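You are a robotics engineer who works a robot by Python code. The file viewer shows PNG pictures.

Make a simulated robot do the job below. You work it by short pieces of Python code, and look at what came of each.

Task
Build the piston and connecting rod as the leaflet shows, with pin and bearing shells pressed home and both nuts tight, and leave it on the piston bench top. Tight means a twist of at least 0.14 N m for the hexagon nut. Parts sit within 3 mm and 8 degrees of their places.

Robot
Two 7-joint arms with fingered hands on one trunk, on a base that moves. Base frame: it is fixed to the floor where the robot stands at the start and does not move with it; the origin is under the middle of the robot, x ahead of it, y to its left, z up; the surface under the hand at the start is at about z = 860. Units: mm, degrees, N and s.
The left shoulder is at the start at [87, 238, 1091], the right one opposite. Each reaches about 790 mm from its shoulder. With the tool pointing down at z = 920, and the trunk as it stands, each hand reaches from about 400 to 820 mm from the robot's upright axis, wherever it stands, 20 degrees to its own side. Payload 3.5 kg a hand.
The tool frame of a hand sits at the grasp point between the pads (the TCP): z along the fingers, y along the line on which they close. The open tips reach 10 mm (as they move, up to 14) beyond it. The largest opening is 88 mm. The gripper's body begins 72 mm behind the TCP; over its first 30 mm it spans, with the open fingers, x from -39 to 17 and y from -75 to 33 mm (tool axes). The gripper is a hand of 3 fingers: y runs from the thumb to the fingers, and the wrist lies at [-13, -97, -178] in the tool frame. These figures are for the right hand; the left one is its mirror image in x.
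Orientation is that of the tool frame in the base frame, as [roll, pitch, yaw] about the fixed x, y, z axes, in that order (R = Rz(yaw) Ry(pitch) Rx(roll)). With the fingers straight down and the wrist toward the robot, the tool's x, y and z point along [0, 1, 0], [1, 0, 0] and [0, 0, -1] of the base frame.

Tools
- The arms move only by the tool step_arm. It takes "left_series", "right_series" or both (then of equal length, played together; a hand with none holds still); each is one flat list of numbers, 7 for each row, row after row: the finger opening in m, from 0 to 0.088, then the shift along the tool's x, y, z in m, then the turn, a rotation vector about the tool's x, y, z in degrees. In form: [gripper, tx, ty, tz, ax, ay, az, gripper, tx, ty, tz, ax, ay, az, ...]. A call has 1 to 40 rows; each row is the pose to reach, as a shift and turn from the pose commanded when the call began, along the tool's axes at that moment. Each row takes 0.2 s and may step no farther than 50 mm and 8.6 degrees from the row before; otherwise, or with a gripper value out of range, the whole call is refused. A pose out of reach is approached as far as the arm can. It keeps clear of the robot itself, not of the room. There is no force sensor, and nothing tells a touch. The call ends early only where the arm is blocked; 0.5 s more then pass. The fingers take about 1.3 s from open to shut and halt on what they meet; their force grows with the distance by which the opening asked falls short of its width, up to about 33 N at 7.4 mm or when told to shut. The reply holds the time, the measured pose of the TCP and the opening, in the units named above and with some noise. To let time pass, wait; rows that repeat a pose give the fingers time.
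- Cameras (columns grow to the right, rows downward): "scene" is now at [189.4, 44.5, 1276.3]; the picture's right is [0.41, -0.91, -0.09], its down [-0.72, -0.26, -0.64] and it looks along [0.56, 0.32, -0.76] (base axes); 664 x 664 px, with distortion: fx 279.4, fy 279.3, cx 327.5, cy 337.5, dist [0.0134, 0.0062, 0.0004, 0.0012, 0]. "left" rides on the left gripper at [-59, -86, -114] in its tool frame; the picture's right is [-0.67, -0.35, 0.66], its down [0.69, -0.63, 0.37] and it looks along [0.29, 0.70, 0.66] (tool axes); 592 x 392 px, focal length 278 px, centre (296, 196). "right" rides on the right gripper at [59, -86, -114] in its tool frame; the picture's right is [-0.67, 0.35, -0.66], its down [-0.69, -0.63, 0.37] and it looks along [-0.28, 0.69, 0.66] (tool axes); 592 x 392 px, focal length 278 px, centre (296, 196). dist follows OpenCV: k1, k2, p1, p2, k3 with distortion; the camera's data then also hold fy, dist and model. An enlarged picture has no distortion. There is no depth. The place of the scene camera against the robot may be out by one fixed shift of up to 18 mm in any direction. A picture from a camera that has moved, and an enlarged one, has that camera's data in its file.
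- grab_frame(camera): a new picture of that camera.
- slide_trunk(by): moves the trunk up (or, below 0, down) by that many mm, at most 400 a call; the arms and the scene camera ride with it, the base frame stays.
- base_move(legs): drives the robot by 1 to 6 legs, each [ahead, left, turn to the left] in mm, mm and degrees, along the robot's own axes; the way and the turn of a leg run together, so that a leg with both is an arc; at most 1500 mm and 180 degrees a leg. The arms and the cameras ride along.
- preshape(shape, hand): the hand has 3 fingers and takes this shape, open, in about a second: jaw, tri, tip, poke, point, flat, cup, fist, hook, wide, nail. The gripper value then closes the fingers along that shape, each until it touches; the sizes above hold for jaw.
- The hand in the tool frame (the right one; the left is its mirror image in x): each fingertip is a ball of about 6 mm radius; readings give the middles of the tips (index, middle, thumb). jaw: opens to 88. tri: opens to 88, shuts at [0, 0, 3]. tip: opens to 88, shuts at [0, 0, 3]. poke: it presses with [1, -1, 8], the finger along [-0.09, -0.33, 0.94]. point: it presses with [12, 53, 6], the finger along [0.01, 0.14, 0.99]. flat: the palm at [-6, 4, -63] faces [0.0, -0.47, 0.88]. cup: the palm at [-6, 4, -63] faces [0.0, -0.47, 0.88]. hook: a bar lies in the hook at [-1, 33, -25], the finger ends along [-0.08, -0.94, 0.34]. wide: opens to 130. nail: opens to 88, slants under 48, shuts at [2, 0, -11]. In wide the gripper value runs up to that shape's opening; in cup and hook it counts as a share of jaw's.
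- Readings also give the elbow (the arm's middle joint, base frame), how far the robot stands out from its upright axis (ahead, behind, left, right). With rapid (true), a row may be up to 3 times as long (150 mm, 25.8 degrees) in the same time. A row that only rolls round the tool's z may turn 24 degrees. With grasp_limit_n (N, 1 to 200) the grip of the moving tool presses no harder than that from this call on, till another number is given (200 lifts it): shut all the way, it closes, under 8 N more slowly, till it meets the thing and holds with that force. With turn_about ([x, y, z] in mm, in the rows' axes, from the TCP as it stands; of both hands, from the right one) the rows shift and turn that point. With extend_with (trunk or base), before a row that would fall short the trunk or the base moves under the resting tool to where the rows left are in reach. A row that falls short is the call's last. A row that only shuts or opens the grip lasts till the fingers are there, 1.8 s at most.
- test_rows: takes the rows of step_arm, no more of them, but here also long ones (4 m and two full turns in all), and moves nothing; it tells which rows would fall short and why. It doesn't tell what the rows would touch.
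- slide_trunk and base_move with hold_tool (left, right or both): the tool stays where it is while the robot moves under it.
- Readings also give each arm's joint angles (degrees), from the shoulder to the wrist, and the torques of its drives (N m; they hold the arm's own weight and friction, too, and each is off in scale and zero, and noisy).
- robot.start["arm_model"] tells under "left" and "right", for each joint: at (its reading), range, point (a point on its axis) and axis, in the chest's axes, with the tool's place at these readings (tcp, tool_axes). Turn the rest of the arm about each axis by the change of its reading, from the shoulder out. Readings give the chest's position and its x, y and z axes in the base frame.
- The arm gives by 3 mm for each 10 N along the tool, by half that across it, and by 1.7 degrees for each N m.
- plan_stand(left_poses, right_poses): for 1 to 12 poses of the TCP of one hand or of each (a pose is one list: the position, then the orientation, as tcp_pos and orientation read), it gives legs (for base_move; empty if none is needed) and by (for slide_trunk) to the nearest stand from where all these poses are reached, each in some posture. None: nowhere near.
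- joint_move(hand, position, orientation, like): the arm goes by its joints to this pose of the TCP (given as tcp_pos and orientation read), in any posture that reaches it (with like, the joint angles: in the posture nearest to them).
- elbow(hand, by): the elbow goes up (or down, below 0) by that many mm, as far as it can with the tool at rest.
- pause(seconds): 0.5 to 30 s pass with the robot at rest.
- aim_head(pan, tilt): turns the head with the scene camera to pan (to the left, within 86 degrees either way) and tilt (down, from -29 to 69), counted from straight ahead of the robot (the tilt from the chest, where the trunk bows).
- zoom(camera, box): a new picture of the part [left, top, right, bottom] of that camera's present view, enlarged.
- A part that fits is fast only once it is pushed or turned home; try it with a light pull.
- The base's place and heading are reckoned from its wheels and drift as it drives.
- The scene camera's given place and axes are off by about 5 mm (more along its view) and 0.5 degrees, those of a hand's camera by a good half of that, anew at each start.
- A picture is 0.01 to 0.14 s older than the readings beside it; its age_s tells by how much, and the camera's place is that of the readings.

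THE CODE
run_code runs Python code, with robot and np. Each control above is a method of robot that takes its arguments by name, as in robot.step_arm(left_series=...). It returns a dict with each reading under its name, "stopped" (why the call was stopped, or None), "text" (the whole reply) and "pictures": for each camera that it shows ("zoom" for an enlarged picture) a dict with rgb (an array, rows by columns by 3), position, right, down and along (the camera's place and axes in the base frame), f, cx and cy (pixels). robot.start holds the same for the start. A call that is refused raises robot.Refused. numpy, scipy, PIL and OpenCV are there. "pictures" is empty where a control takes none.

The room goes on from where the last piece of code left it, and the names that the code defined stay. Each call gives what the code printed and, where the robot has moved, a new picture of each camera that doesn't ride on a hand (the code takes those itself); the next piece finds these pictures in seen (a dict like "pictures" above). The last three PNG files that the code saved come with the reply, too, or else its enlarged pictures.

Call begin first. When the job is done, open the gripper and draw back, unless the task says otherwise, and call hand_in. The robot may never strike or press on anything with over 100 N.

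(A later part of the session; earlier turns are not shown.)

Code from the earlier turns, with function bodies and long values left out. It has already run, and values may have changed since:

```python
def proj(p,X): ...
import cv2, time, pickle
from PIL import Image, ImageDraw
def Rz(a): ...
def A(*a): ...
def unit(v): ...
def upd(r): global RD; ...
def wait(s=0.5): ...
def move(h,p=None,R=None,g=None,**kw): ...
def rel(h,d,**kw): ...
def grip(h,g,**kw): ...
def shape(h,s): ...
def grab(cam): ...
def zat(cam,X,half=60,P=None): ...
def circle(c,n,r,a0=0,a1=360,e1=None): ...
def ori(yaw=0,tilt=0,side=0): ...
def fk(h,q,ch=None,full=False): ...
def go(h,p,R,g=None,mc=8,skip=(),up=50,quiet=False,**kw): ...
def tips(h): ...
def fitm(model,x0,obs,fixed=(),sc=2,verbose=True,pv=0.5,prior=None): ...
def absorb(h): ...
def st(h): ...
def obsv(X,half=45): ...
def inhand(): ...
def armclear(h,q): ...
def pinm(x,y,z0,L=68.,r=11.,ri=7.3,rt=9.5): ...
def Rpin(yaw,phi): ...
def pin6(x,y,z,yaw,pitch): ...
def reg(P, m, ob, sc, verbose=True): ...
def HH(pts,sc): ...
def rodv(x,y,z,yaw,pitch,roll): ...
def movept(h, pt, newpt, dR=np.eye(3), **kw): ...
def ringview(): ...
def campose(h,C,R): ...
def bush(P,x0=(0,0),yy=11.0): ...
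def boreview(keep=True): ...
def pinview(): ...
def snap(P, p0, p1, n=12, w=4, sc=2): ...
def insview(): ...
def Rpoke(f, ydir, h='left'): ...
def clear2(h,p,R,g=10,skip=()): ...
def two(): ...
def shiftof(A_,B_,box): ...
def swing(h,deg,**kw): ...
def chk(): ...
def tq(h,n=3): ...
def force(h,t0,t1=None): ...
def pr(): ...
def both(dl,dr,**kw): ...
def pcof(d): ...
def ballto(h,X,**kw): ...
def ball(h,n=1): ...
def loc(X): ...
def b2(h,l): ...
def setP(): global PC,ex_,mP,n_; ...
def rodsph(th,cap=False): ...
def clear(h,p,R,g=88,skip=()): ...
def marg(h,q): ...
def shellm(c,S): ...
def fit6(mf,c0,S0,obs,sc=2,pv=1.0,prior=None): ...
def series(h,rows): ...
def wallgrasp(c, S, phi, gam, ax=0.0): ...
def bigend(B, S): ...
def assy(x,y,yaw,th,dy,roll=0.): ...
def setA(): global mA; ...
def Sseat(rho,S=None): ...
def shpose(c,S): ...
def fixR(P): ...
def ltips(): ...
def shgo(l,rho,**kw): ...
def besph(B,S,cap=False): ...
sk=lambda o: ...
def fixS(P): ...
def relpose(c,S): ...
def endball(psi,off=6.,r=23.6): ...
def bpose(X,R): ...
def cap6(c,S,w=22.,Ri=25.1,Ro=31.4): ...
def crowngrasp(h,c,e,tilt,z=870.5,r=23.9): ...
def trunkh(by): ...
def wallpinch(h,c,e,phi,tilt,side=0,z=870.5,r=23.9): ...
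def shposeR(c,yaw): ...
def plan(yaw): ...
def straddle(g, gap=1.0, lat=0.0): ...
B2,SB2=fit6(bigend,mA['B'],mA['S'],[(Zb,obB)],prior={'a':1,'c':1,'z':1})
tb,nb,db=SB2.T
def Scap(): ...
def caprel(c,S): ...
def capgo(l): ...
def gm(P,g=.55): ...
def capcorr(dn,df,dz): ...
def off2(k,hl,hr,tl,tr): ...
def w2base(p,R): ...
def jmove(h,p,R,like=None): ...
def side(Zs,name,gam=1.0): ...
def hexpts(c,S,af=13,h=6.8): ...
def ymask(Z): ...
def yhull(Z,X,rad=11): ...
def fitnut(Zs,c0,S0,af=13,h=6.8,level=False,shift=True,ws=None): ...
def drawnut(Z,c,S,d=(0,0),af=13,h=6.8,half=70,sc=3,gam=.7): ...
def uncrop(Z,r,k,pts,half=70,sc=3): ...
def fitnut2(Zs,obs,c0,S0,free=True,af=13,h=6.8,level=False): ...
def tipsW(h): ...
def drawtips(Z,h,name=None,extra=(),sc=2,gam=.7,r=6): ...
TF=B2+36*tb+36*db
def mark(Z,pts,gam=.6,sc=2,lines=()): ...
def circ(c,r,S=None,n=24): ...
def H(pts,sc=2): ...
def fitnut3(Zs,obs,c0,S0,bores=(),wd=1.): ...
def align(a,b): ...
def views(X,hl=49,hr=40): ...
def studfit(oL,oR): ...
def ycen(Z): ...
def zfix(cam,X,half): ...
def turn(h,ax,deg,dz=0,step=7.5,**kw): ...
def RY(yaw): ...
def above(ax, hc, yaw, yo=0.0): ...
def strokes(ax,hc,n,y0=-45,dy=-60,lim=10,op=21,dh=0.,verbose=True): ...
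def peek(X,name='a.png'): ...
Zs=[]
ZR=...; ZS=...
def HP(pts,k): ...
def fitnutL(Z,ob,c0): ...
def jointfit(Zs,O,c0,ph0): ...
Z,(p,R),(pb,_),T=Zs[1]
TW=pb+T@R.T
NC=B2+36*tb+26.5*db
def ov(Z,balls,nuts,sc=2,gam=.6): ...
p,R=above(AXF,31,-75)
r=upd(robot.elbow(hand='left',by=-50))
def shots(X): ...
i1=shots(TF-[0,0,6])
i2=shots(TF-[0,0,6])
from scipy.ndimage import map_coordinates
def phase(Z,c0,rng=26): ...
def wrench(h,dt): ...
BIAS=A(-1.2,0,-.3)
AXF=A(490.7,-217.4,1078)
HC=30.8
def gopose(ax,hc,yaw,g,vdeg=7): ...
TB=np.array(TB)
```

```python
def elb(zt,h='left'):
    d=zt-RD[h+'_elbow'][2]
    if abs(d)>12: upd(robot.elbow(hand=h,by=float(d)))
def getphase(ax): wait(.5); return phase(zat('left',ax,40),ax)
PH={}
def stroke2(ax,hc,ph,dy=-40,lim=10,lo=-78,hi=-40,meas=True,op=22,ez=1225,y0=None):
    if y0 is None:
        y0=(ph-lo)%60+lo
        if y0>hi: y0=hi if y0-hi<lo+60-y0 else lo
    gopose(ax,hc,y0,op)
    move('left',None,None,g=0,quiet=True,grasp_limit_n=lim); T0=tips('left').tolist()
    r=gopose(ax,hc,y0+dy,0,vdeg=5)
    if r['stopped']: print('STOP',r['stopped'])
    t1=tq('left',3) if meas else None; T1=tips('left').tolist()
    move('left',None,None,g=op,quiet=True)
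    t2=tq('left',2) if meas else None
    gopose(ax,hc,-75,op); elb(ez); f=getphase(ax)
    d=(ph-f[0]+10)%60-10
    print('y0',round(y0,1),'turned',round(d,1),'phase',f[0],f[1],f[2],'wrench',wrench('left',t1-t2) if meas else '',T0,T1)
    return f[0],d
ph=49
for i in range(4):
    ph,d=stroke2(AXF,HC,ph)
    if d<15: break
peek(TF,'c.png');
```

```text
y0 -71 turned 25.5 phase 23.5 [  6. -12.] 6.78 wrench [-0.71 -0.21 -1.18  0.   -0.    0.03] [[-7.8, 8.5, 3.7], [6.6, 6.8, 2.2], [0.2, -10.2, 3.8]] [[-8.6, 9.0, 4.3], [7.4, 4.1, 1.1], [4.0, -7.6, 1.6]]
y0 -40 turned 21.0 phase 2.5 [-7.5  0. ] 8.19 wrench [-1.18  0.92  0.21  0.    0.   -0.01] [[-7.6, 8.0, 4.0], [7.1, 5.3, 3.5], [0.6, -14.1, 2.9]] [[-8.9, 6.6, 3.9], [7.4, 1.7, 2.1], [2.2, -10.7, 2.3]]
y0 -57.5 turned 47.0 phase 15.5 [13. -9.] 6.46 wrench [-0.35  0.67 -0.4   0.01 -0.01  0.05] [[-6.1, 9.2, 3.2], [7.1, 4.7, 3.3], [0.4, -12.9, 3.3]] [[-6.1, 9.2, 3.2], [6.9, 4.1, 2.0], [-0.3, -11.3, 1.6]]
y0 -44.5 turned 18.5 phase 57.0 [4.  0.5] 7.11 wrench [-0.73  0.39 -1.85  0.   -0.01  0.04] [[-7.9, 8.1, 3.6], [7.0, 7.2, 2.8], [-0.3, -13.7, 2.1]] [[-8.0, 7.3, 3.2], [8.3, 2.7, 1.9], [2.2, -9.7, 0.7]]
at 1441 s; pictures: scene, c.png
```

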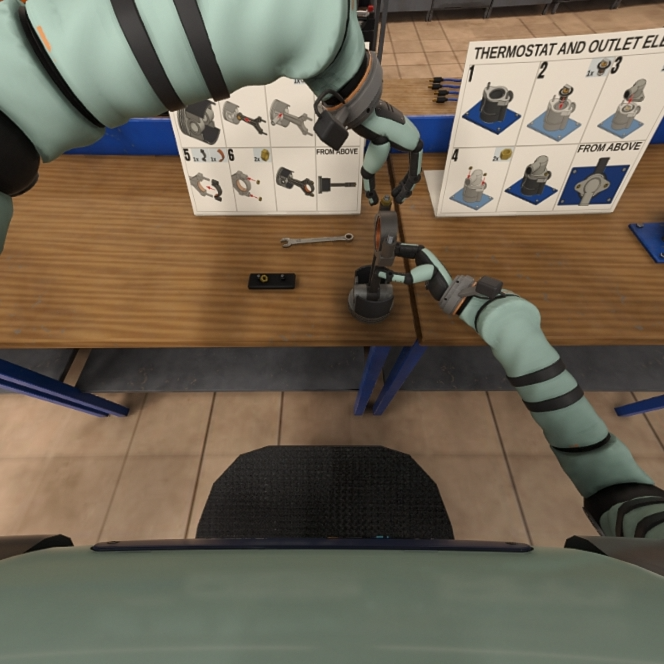

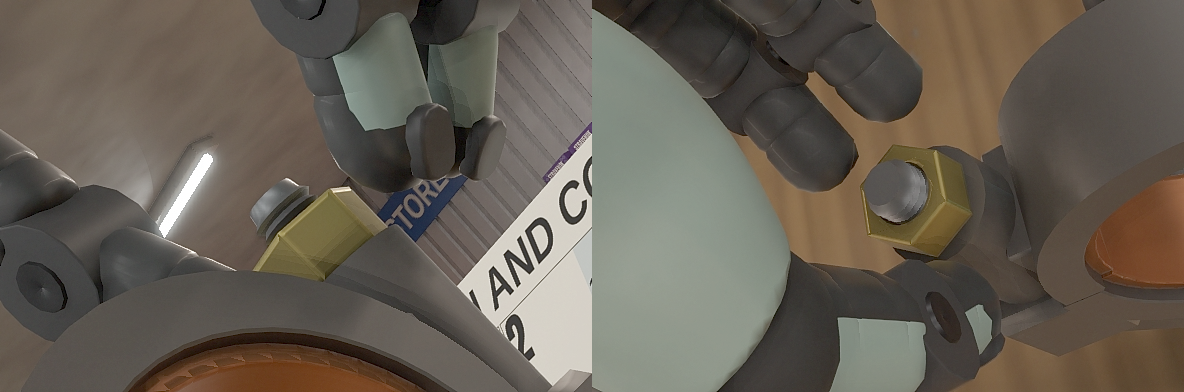

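```python
for i in range(4):
    ph,d=stroke2(AXF,HC,ph,lim=12)
    if d<10: break
peek(TF,'c.png');
```

```text
y0 -63.0 turned 49.5 phase 7.5 [25.5 -8. ] 7.11 wrench [-0.3   0.96  0.09 -0.   -0.    0.  ] [[-8.2, 9.3, 3.3], [7.9, 4.0, 1.0], [-0.4, -11.6, 0.8]] [[-8.0, 7.9, 3.5], [7.4, 1.6, 1.5], [-0.1, -10.9, 1.8]]
y0 -52.5 turned 44.0 phase 23.5 [22.  -2.5] 6.17 wrench [-0.5   1.27 -0.63  0.01 -0.01 -0.01] [[-8.2, 8.5, 4.3], [7.8, 4.1, 2.2], [-0.1, -12.6, 2.0]] [[-7.7, 9.1, 4.9], [7.8, 3.1, 1.6], [0.3, -10.9, 2.1]]
y0 -40 turned -0.5 phase 24 [ 8. -8.] 6.11 wrench [-0.85  0.46 -1.67 -0.   -0.    0.  ] [[-8.1, 10.0, 3.9], [7.1, 5.1, 4.3], [0.4, -15.9, 2.0]] [[-6.7, 7.2, 3.3], [7.7, -0.7, -0.3], [-0.4, -11.3, 1.7]]
at 1471 s; pictures: scene, c.png
```

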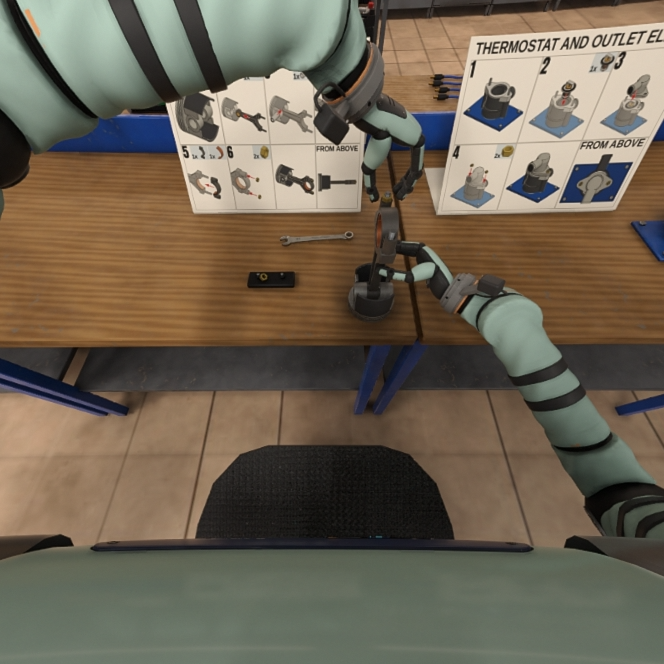

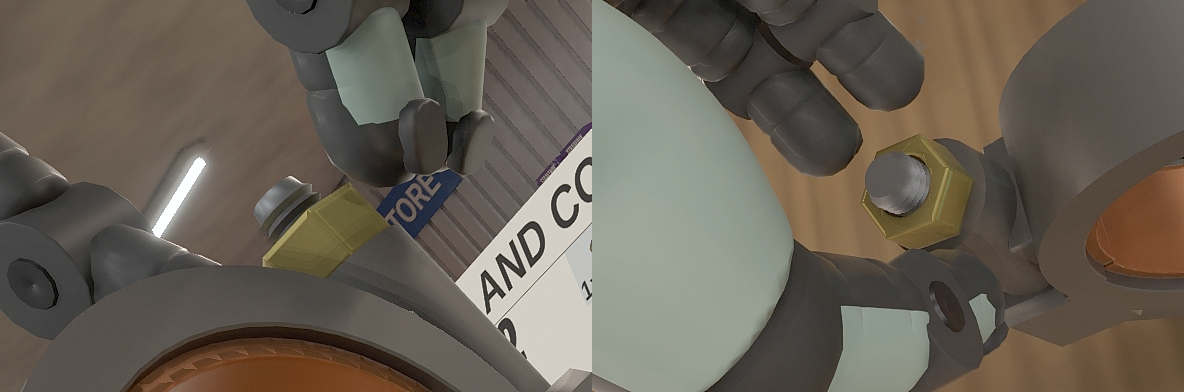

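```python
gopose(AXF,HC+40,-88,22); shape('left','tip'); grip('left',24); wait(.5)
gopose(AXF,HC,-90,24); wait(.5); st('left'); print(tips('left').tolist())
ph=getphase(AXF); print(ph); ph=ph[0]
X=TF-[0,0,6]; i1=shots(X)
grip('left',0,grasp_limit_n=16); wait(.5); print(RD['left_opening'],tips('left').tolist())
i2=shots(X); Image.fromarray(np.concatenate([i1,i2],0)).save('a.png')
```

```text
left p [ 491.36 -215.5  1125.25] z [ 0.02 -0.03 -1.  ] y [ 0.03 -1.    0.03] open 22.3 err [0.11 1.1  2.07] filt [0.07 0.95 2.12] [-0.25 -0.17 -0.11] q [101, 32, -63, 78, 130, -78, 1]
left p [ 492.22 -216.31 1084.44] z [ 0.01 -0.02 -1.  ] y [-0.   -1.    0.02] open 21.9 err [0.6  0.95 0.56] filt [0.39 0.99 1.29] [ 0.02  0.08 -0.11] q [97, 31, -65, 78, 128, -75, -3]
[[-0.3, 18.2, 4.3], [7.5, -2.6, -40.1], [-0.4, -19.1, 2.6]]
(np.float64(23.5), array([-2., -4.]), 7.27)
left p [ 492.22 -216.31 1084.44] z [ 0.01 -0.02 -1.  ] y [-0.   -1.    0.02] open 7.8 err [0.6  0.95 0.36] filt [0.39 0.99 1.29] [ 0.02  0.08 -0.11] q [97, 31, -65, 78, 128, -75, -3]
5.9 [[-0.8, 9.4, 3.8], [7.0, -3.9, -45.0], [0.8, -10.8, 2.6]]
at 1482 s; pictures: scene, a.png
```

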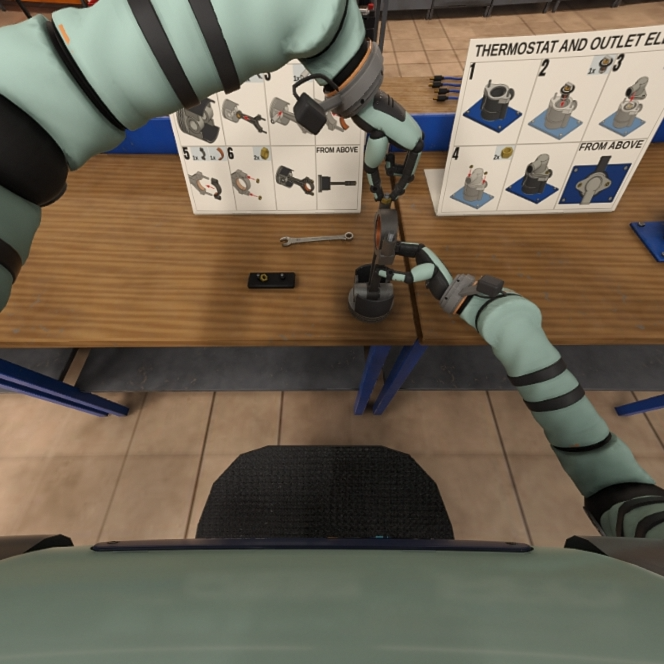

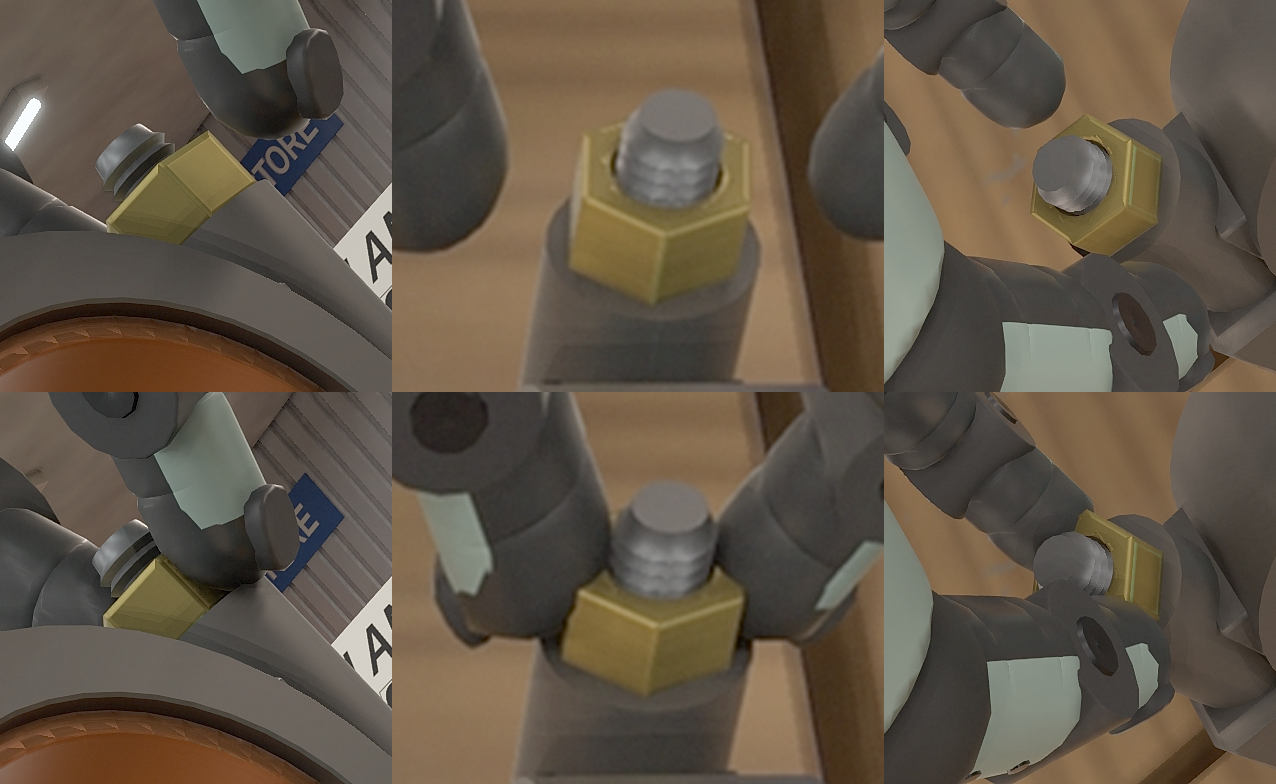

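```python
grip('left',22); BIAS=A(0.2,.8,1.0)
gopose(AXF,HC,-80,22); gopose(AXF,HC,-90,22); wait(.5); st('left')
# dry reference
DRY=[]
for yaw in (-100,-110,-120): gopose(AXF,HC,yaw,22); DRY.append(tq('left',2))
gopose(AXF,HC,-88,22); elb(1225)
grip('left',0,grasp_limit_n=20); wait(.5); print(RD['left_opening'],tips('left').tolist())
ims=[]
def shotS(X): return mark(zat('scene',X,55),[],sc=3)[800:1192,800:1192]
ims.append(shotS(X))
for yaw,t0 in zip((-100,-110,-120),DRY):
    gopose(AXF,HC,yaw,0,vdeg=4); ta=np.array(RD['left_joint torques']); ims.append(shotS(X)); t1=tq('left',2)
    print(yaw,wrench('left',ta-t0),wrench('left',t1-t0),RD['left_opening'],tips('left')[[0,2]].tolist())
grip('left',22); gopose(AXF,HC,-88,22); print(getphase(AXF))
Image.fromarray(np.concatenate(ims,1)).save('a.png')
```

```text
left p [ 492.22 -216.31 1084.44] z [ 0.01 -0.02 -1.  ] y [-0.   -1.    0.02] open 21.9 err [0.62 1.05 0.66] filt [0.39 0.99 1.29] [ 0.02  0.28 -0.01] q [97, 31, -65, 78, 128, -75, -3]
left p [ 491.14 -217.49 1082.44] z [ 0.01 -0.02 -1.  ] y [-0.   -1.    0.02] open 21.3 err [0.88 0.63 0.16] filt [0.71 0.61 0.6 ] [-0.18  0.08 -0.11] q [97, 31, -64, 79, 127, -75, -3]
left p [ 491.46 -217.49 1082.93] z [ 0.02 -0.02 -1.  ] y [ 0.03 -1.    0.02] open 8.0 err [1.1  0.69 0.86] filt [1.02 0.61 1.09] [ 0.15 -0.15 -0.01] q [98, 31, -65, 80, 126, -74, -1]
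8.4 [[-0.9, 9.5, 3.0], [7.5, -2.6, -48.1], [1.5, -10.2, 2.4]]
-100 [-0.79 -0.31 -1.78  0.01  0.   -0.08] [-0.47  0.06 -1.43  0.   -0.    0.01] 8.4 [[-0.9, 9.5, 3.0], [-1.8, -9.5, 2.1]]
-110 [-1.14  0.12 -1.61  0.01 -0.01 -0.08] [-0.59 -0.09 -1.6  -0.    0.   -0.05] 8.4 [[-0.9, 9.5, 3.0], [-2.0, -10.1, 2.5]]
-120 [-0.   -0.04 -1.38  0.01 -0.   -0.17] [ 0.27  0.25 -1.29 -0.    0.   -0.12] 7.8 [[-0.9, 9.5, 3.0], [-2.0, -10.1, 2.5]]
left p [ 490.59 -217.93 1082.5 ] z [ 0.01 -0.03 -1.  ] y [-0.5  -0.86  0.02] open 21.6 err [-0.26 -0.58  0.36] filt [0.16 0.16 0.65] [-0.3   0.16 -0.22] q [97, 20, -58, 58, 147, -101, -30]
(np.float64(12.5), array([ 12.5, -16.5]), 6.27)
at 1504 s; pictures: scene, a.png
```

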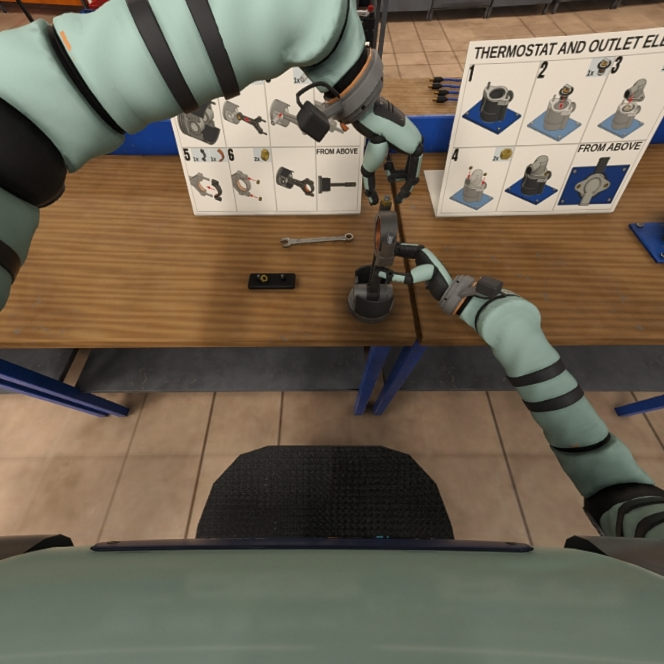

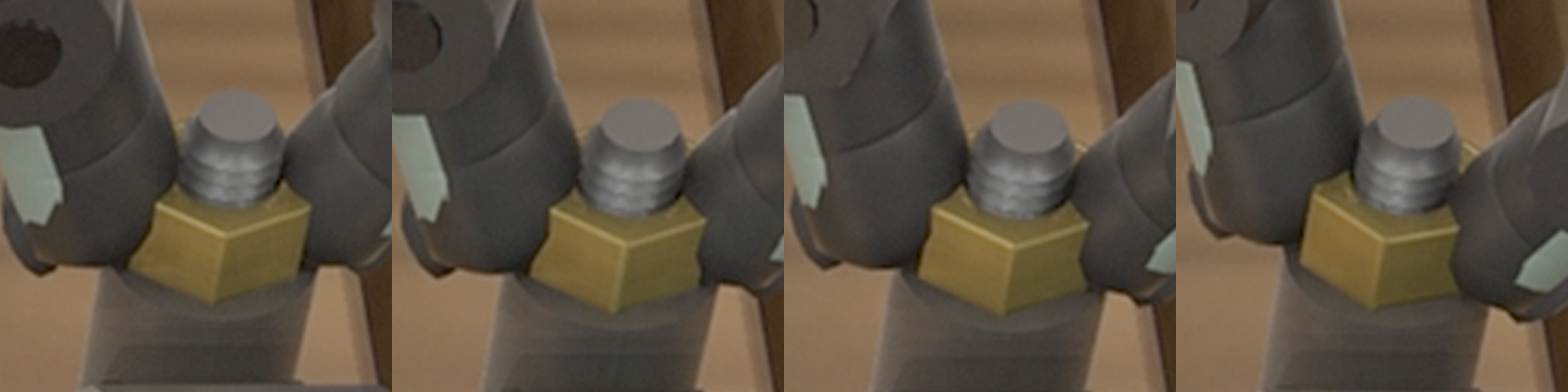

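```python
def tight(ax,hc,ys,lim,X,op=22,dry=True,ez=1225,yv=-88):
    D=[]
    if dry:
        gopose(ax,hc,ys[0],op)
        for yaw in ys[1:]: gopose(ax,hc,yaw,op,vdeg=4); D.append(tq('left',2))
    gopose(ax,hc,ys[0],op)
    move('left',None,None,g=0,quiet=True,grasp_limit_n=lim); wait(.5); print(RD['left_opening'],tips('left')[[0,2]].tolist()); ims=[shotS(X)]
    for k,yaw in enumerate(ys[1:]):
        r=gopose(ax,hc,yaw,0,vdeg=4); ta=np.array(RD['left_joint torques']); ims.append(shotS(X)); t1=tq('left',1)
        if r['stopped']: print(r['stopped'])
        if dry: print(yaw,wrench('left',ta-D[k]),wrench('left',t1-D[k]),RD['left_opening'],tips('left')[[0,2]].tolist())
    move('left',None,None,g=op,quiet=True); gopose(ax,hc,yv,op); elb(ez); f=getphase(ax); print('phase',f)
    Image.fromarray(np.concatenate(ims,1)).save('a.png'); return f[0]
ph=tight(AXF,HC,(-55,-66,-76,-86),27,X)
```

```text
7.2 [[-0.4, 5.7, 2.7], [-1.8, -10.2, 2.3]]
-66 [-0.72 -1.12 -2.87  0.01 -0.   -0.01] [-1.53 -0.18 -2.34 -0.    0.   -0.03] 6.4 [[-0.4, 5.7, 2.7], [-3.7, -10.2, 1.5]]
-76 [-1.06 -0.67 -3.16 -0.01  0.01 -0.09] [-0.97  0.32 -2.3  -0.    0.   -0.02] 5.8 [[-0.4, 5.7, 2.7], [-3.5, -10.0, 3.1]]
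-86 [-0.81 -0.02 -2.98  0.01 -0.   -0.13] [-0.82  0.24 -2.74  0.01 -0.01 -0.08] 5.4 [[-1.2, 7.6, 3.1], [-1.4, -10.2, 2.1]]
phase (np.float64(52.5), array([ 16.5, -22.5]), 6.75)
at 1521 s; pictures: scene, a.png
```

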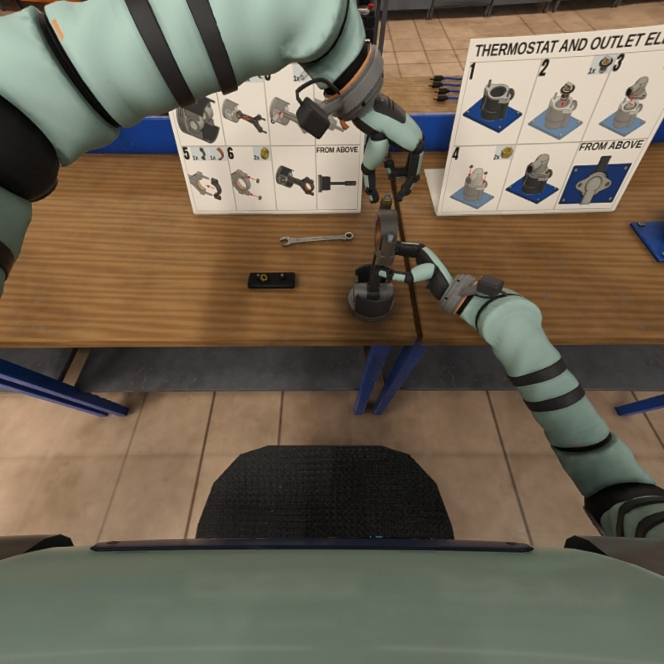

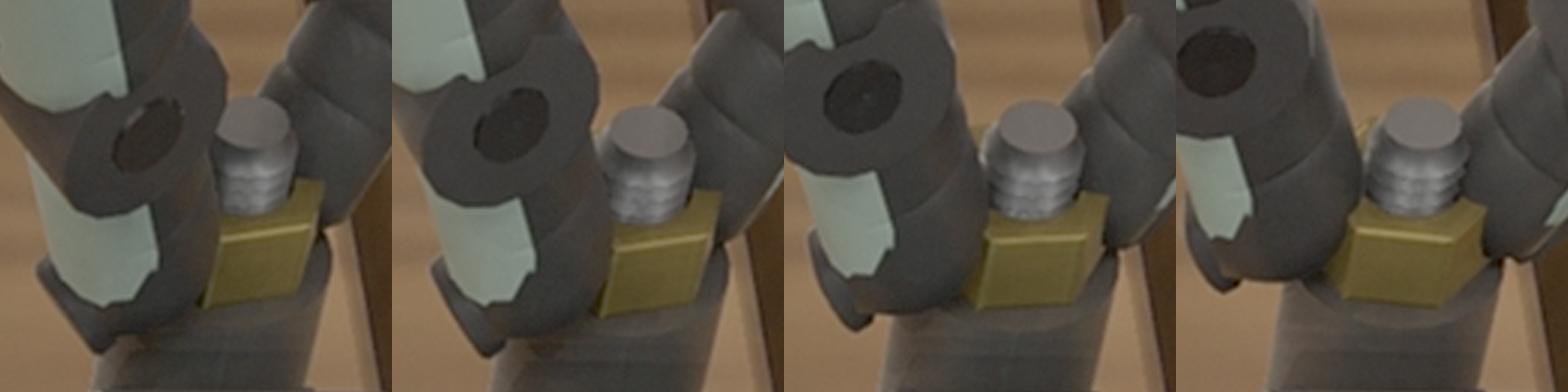

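```python
BIAS=A(0.3,.3,.8)
ph=tight(AXF,HC,(-70,-85,-100,-115),27,X)
```

```text
5.2 [[-1.1, 7.3, 3.1], [-0.5, -10.9, 2.4]]
-85 [-1.66  0.58 -0.76  0.01  0.01 -0.02] [-1.44  0.8  -0.66  0.   -0.    0.01] 4.5 [[-1.1, 7.3, 3.1], [-4.1, -10.5, 2.0]]
-100 [-1.3   0.27 -2.05 -0.    0.   -0.15] [-1.12  0.8  -1.91 -0.01 -0.01 -0.07] 4.5 [[0.1, 8.5, 3.2], [-4.0, -10.4, 2.0]]
-115 [-0.75  0.52 -0.07  0.02 -0.   -0.03] [-1.2  -1.27 -1.74 -0.    0.02 -0.08] 0.0 [[-3.5, -8.4, -1.3], [5.1, 3.1, -0.4]]
phase (np.float64(15.0), array([17.5,  8.5]), 3.15)
at 1540 s; pictures: scene, a.png
```

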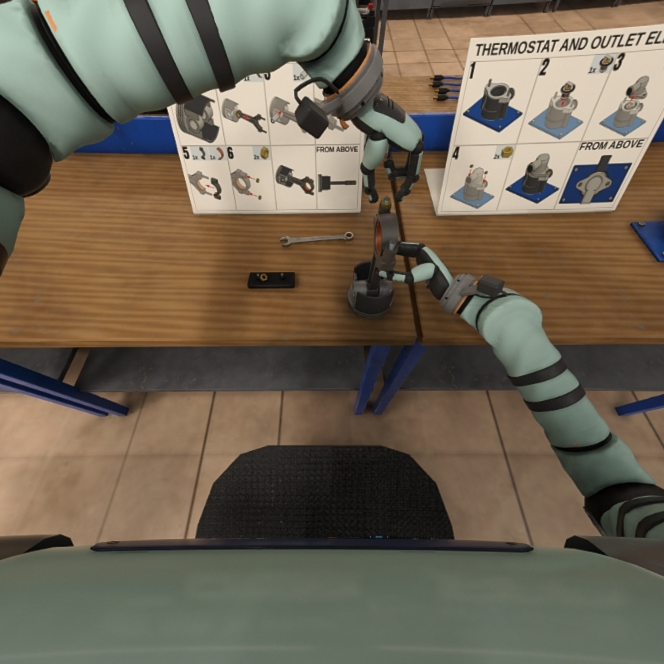

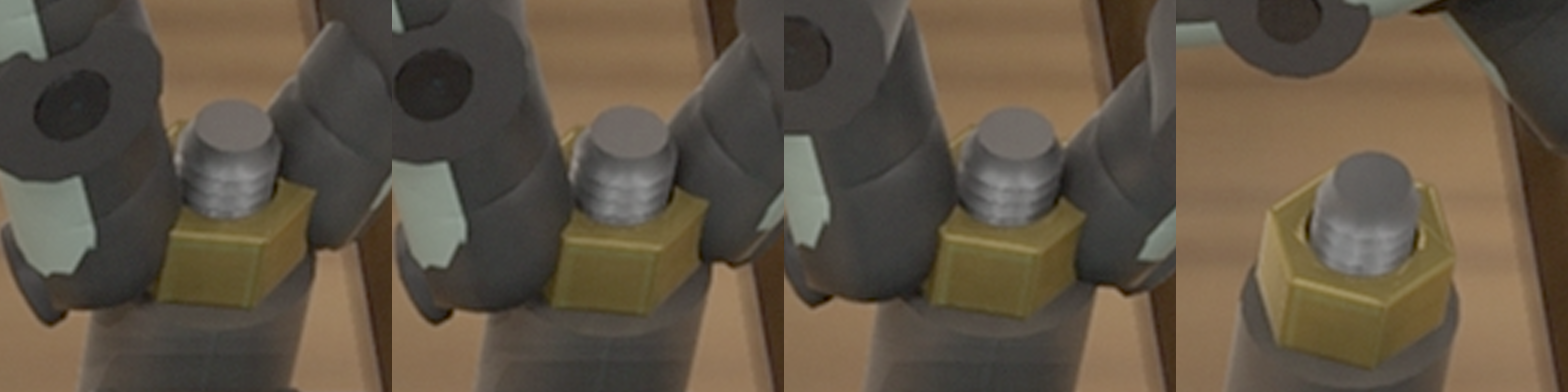

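```python
st('right'); print(tips('right').tolist()); st('left')
ZS=zat('scene',A(458,-217,980),85); Image.fromarray(mark(ZS,[circ(B2+36*tb+23*db,8.65),circ(B2-36*tb+23*db,8.65),circ(A(459.3,-217.2,860),43,np.eye(3))],sc=1)).save('a.png')
P=grab('right'); Image.fromarray(mark(P,[circ(B2+36*tb+23*db,8.65),circ(B2-36*tb+23*db,8.65)],sc=2)).save('b.png')
P=grab('left'); Image.fromarray(mark(P,[circ(B2+36*tb+23*db,8.65),circ(B2-36*tb+23*db,8.65),circ(A(459.3,-217.2,860),43,np.eye(3))],sc=2)).save('c.png')
```

```text
right p [ 457.57 -220.75  984.45] z [ 0.04  1.   -0.03] y [ 1.   -0.04  0.02] open 20.0 err [-0.41 -2.51 -0.35] filt [-0.46 -1.71 -0.4 ] [ 0.05 -0.23  0.14] q [11, 32, -14, 116, 92, -33, 50]
[[5.3, 14.3, 3.1], [-9.4, 16.5, 4.1], [-1.0, -16.9, 2.0]]
left p [ 490.74 -218.05 1081.65] z [ 0.01 -0.02 -1.  ] y [ 0.03 -1.    0.02] open 20.2 err [0.03 0.51 0.36] filt [ 0.41 -0.45 -0.39] [-0.05  0.04 -0.51] q [99, 32, -68, 80, 128, -72, -2]
at 1540 s; pictures: a.png, b.png, c.png
```

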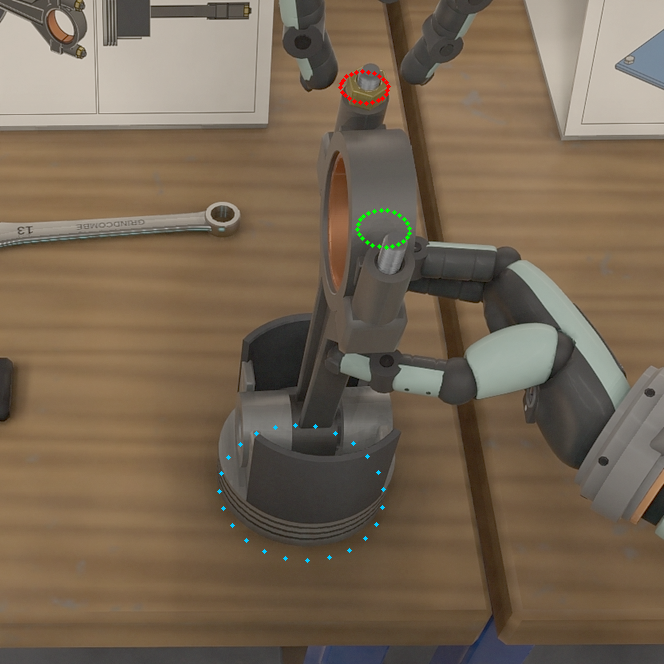

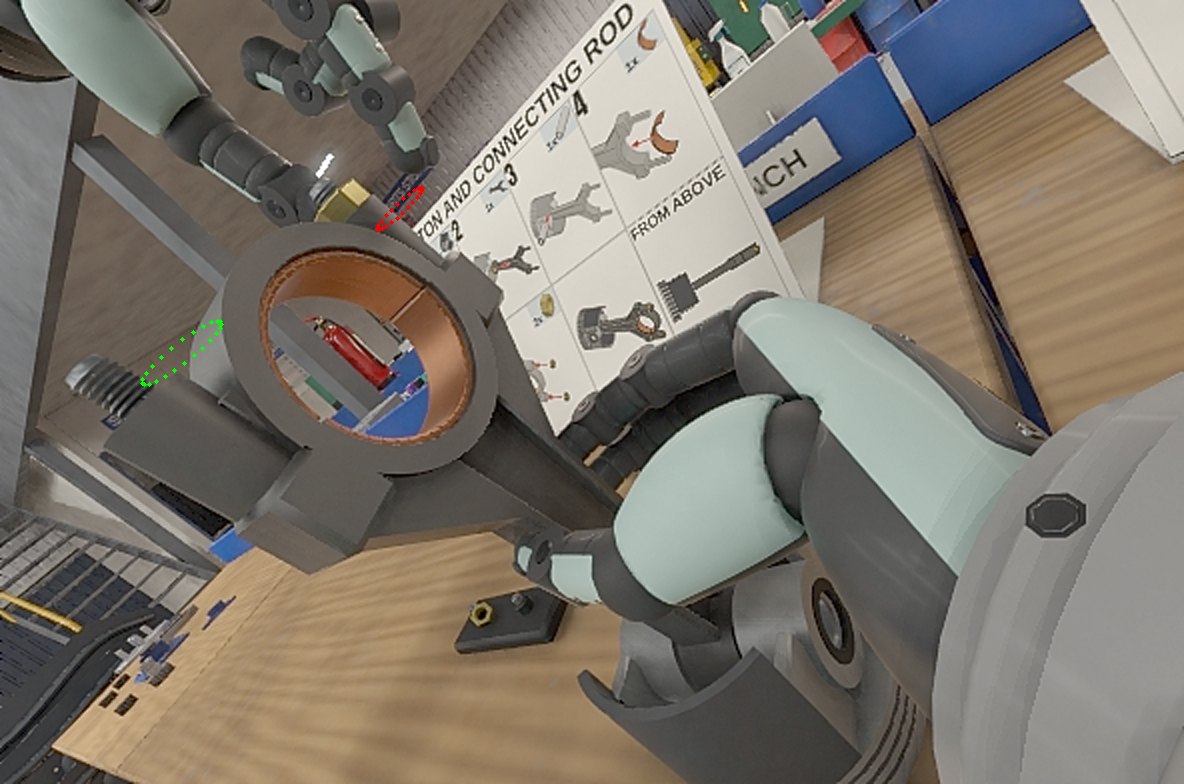

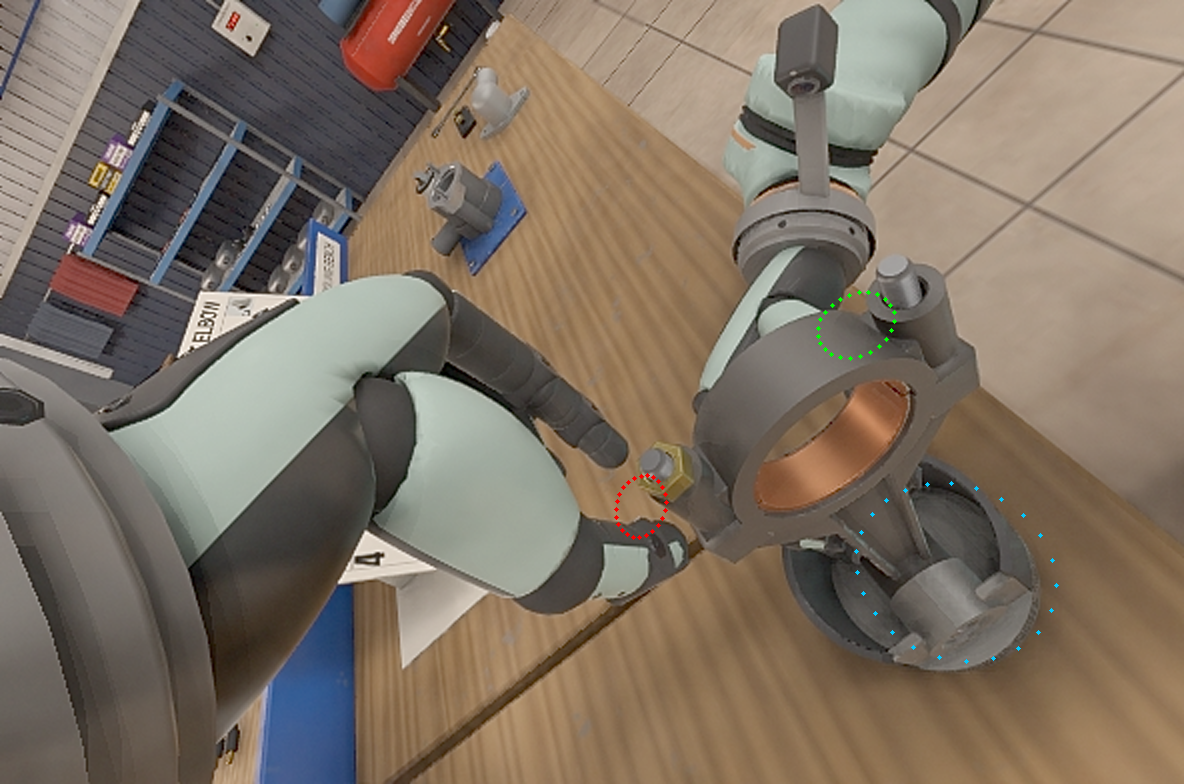

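```python
def full(x,y,yaw,th,dy,roll=0.):
    m=assy(x,y,yaw,th,dy,roll); B,S=m['B'],m['S']; t,n,d=S.T
    for k,sg in (('n',-1),('f',1)):
        m['T'+k]=B+sg*36*t+35.3*d; m['B'+k]=circle(B+sg*36*t+23*d,d,8.65)
    for k,sg in (('L',1),('R',-1)):
        m['ci'+k]=circle(B+sg*11*n,n,25.1); m['co'+k]=circle(B+sg*11*n,n,31.4,-45,45,d)
    return m
PLf=P; PRf=grab('right')
o=[(ZS,'Tn',[(784,486)]),(ZS,'Tf',[(740,140)]),(ZS,'k0',[(508,866)]),(ZS,'k3',[(802,862)]),(ZS,'k1',[(486,678)]),(ZS,'bot',[(614,1088),(500,1058),(720,1048)]),
   (PRf,'Tn',[(80,368)]),(PRf,'Tf',[(317,185)]),(PRf,'k3',[(757,651)]),(PRf,'k0',[(583,672)]),(PRf,'ciR',[(262,300),(320,247),(400,262),(474,350),(455,417),(400,444),(315,403)]),
   (PLf,'Tn',[(892,267)]),(PLf,'Tf',[(654,461)]),(PLf,'ciL',[(754,490),(780,440),(850,388),(900,381),(914,420),(860,483),(790,513)])]
FS=fitm(full,dict(x=468.,y=-217.,yaw=-3.,th=-6.,dy=0.,roll=0.),o,sc=2,pv=1.2,prior=dict(dy=1.,roll=1.))
mF=full(**FS); print(mF['B'],mF['S'],mF['Tf'],mF['Tn'])
def ovfull(P,m,sc=2,keys=('Bn','Bf','ciL','ciR','bot','top','clip','Tn','Tf')):
    return mark(P,[np.atleast_2d(m[k])[::max(1,len(np.atleast_2d(m[k]))//40)] for k in keys],sc=sc)
Image.fromarray(ovfull(ZS,mF,1)).save('a.png'); Image.fromarray(ovfull(PRf,mF)).save('b.png'); Image.fromarray(ovfull(PLf,mF)).save('c.png')
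```

```text
x=469.48(0.73), y=-218.74(0.79), yaw=1.66(0.09), th=-8.35(0.05), dy=0.53(0.48), roll=-0.68(0.15)
rms [('Tn', 0.74), ('Tf', 0.39), ('k0', 0.99), ('k3', 0.24), ('k1', 0.55), ('bot', 1.15), ('Tn', 0.16), ('Tf', 0.26), ('k3', 0.27), ('k0', 2.02), ('ciR', 0.9), ('Tn', 0.38), ('Tf', 0.87), ('ciL', 0.28)] views [[-0.8, -0.7, -1.4], [-0.3, -1.2, -1.2], [1.1, 2.1, 3.1]]
[ 447.68 -217.07 1046.88] [[ 0.99 -0.03 -0.15]
 [ 0.03  1.    0.01]
 [ 0.15 -0.01  0.99]] [ 478.15 -215.71 1087.04] [ 406.94 -217.9  1076.58]
at 1540 s; pictures: a.png, b.png, c.png
```

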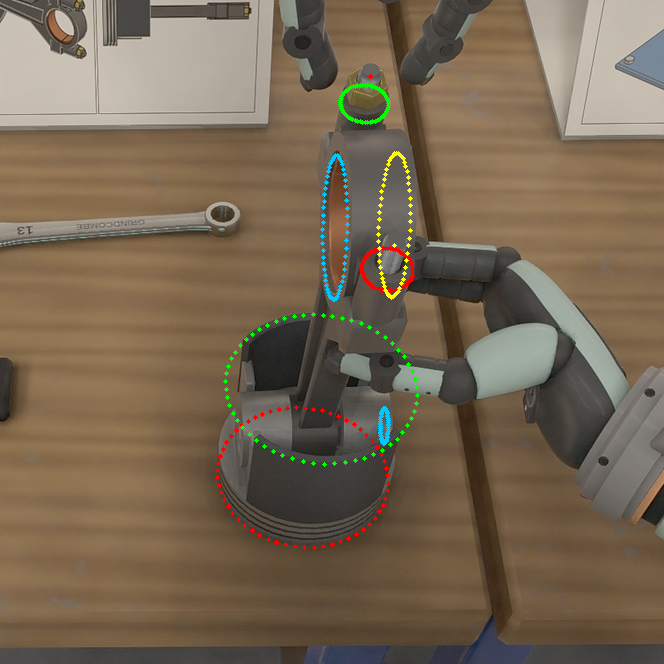

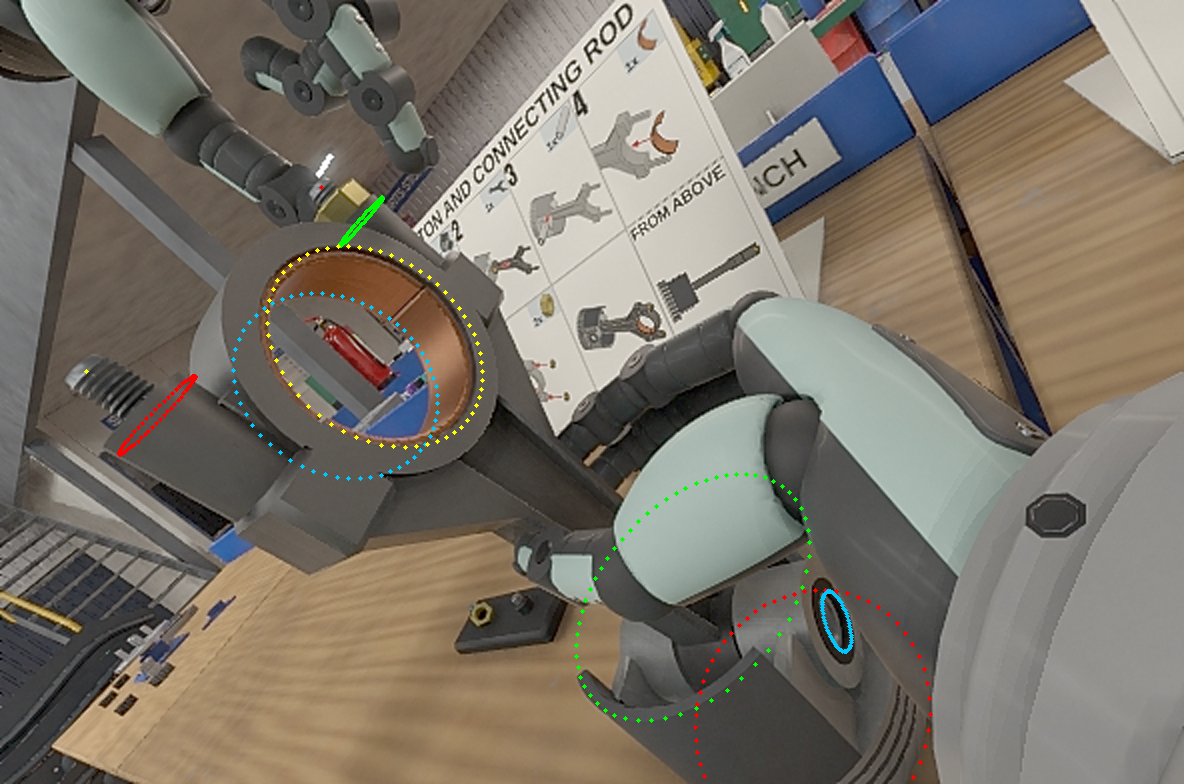

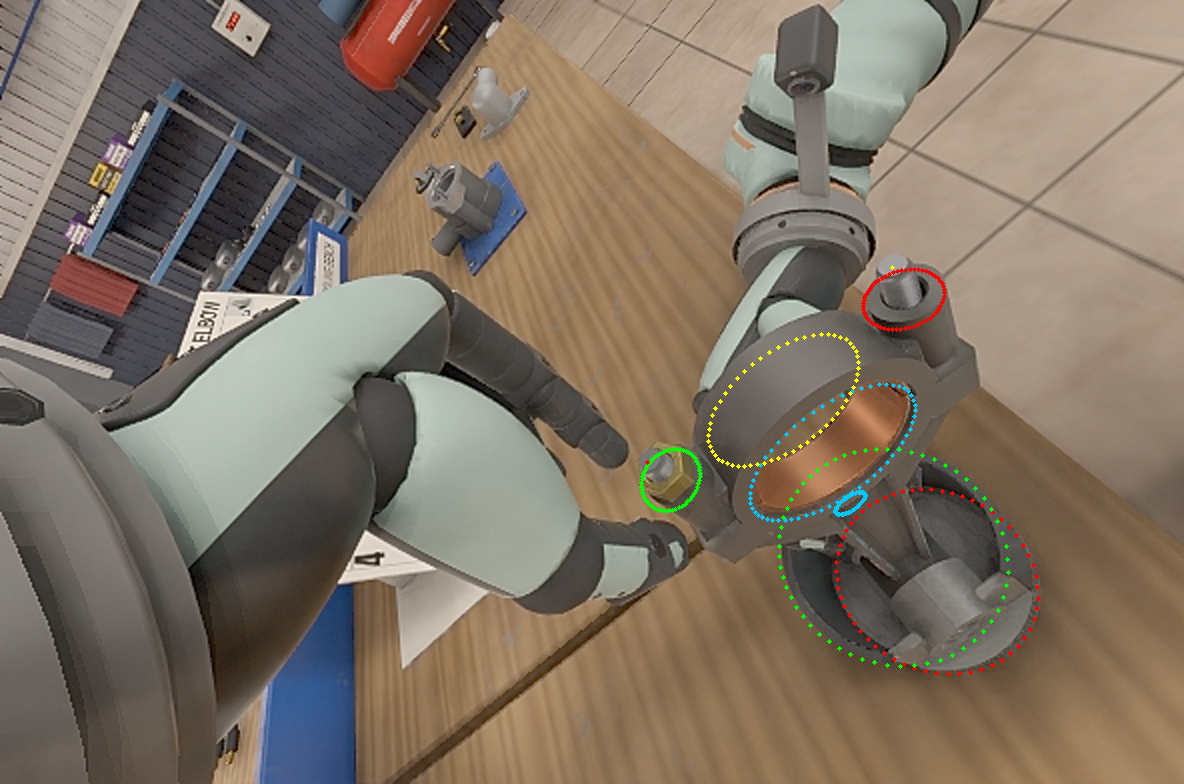

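```python
rel('left',[0,0,45],vmm=10,quiet=True)
rel('right',A(85*np.sin(np.radians(8.35)),0.3,.6),vmm=2); wait(.8); st('right'); print(tips('right').tolist())
go('left',A(480,-190,1135),ori(-88),22,quiet=True); wait(.5)
ZS=zat('scene',A(465,-217,980),85); PRf=grab('right'); PLf=grab('left')
m0=full(**dict(FS,th=0.,roll=0.))
Image.fromarray(ovfull(ZS,m0,2,('Tn','Tf','k0','k1','k2','k3'))).save('a.png'); Image.fromarray(ovfull(PRf,m0,2,('Tn','Tf','k0','k1','k2','k3'))).save('b.png'); Image.fromarray(ovfull(PLf,m0,2,('Tn','Tf','k0','k1','k2','k3'))).save('c.png')
```

```text
right p [ 469.66 -220.44  984.68] z [ 0.04  1.   -0.03] y [ 1.   -0.04  0.01] open 20.6 err [-1.26 -1.66 -1.55] filt [-0.71 -1.69 -0.77] [0.13 0.07 0.03] q [13, 32, -14, 114, 93, -34, 50]
right p [ 469.42 -220.45  984.53] z [ 0.04  1.   -0.03] y [ 1.   -0.04  0.01] open 20.3 err [-1.47 -1.72 -1.25] filt [-0.95 -1.7  -0.92] [0.13 0.07 0.03] q [13, 32, -14, 114, 93, -34, 50]
[[5.3, 14.3, 3.1], [-9.8, 15.1, 2.9], [1.2, -16.1, 2.1]]
at 1546 s; pictures: scene, a.png, b.png, c.png
```

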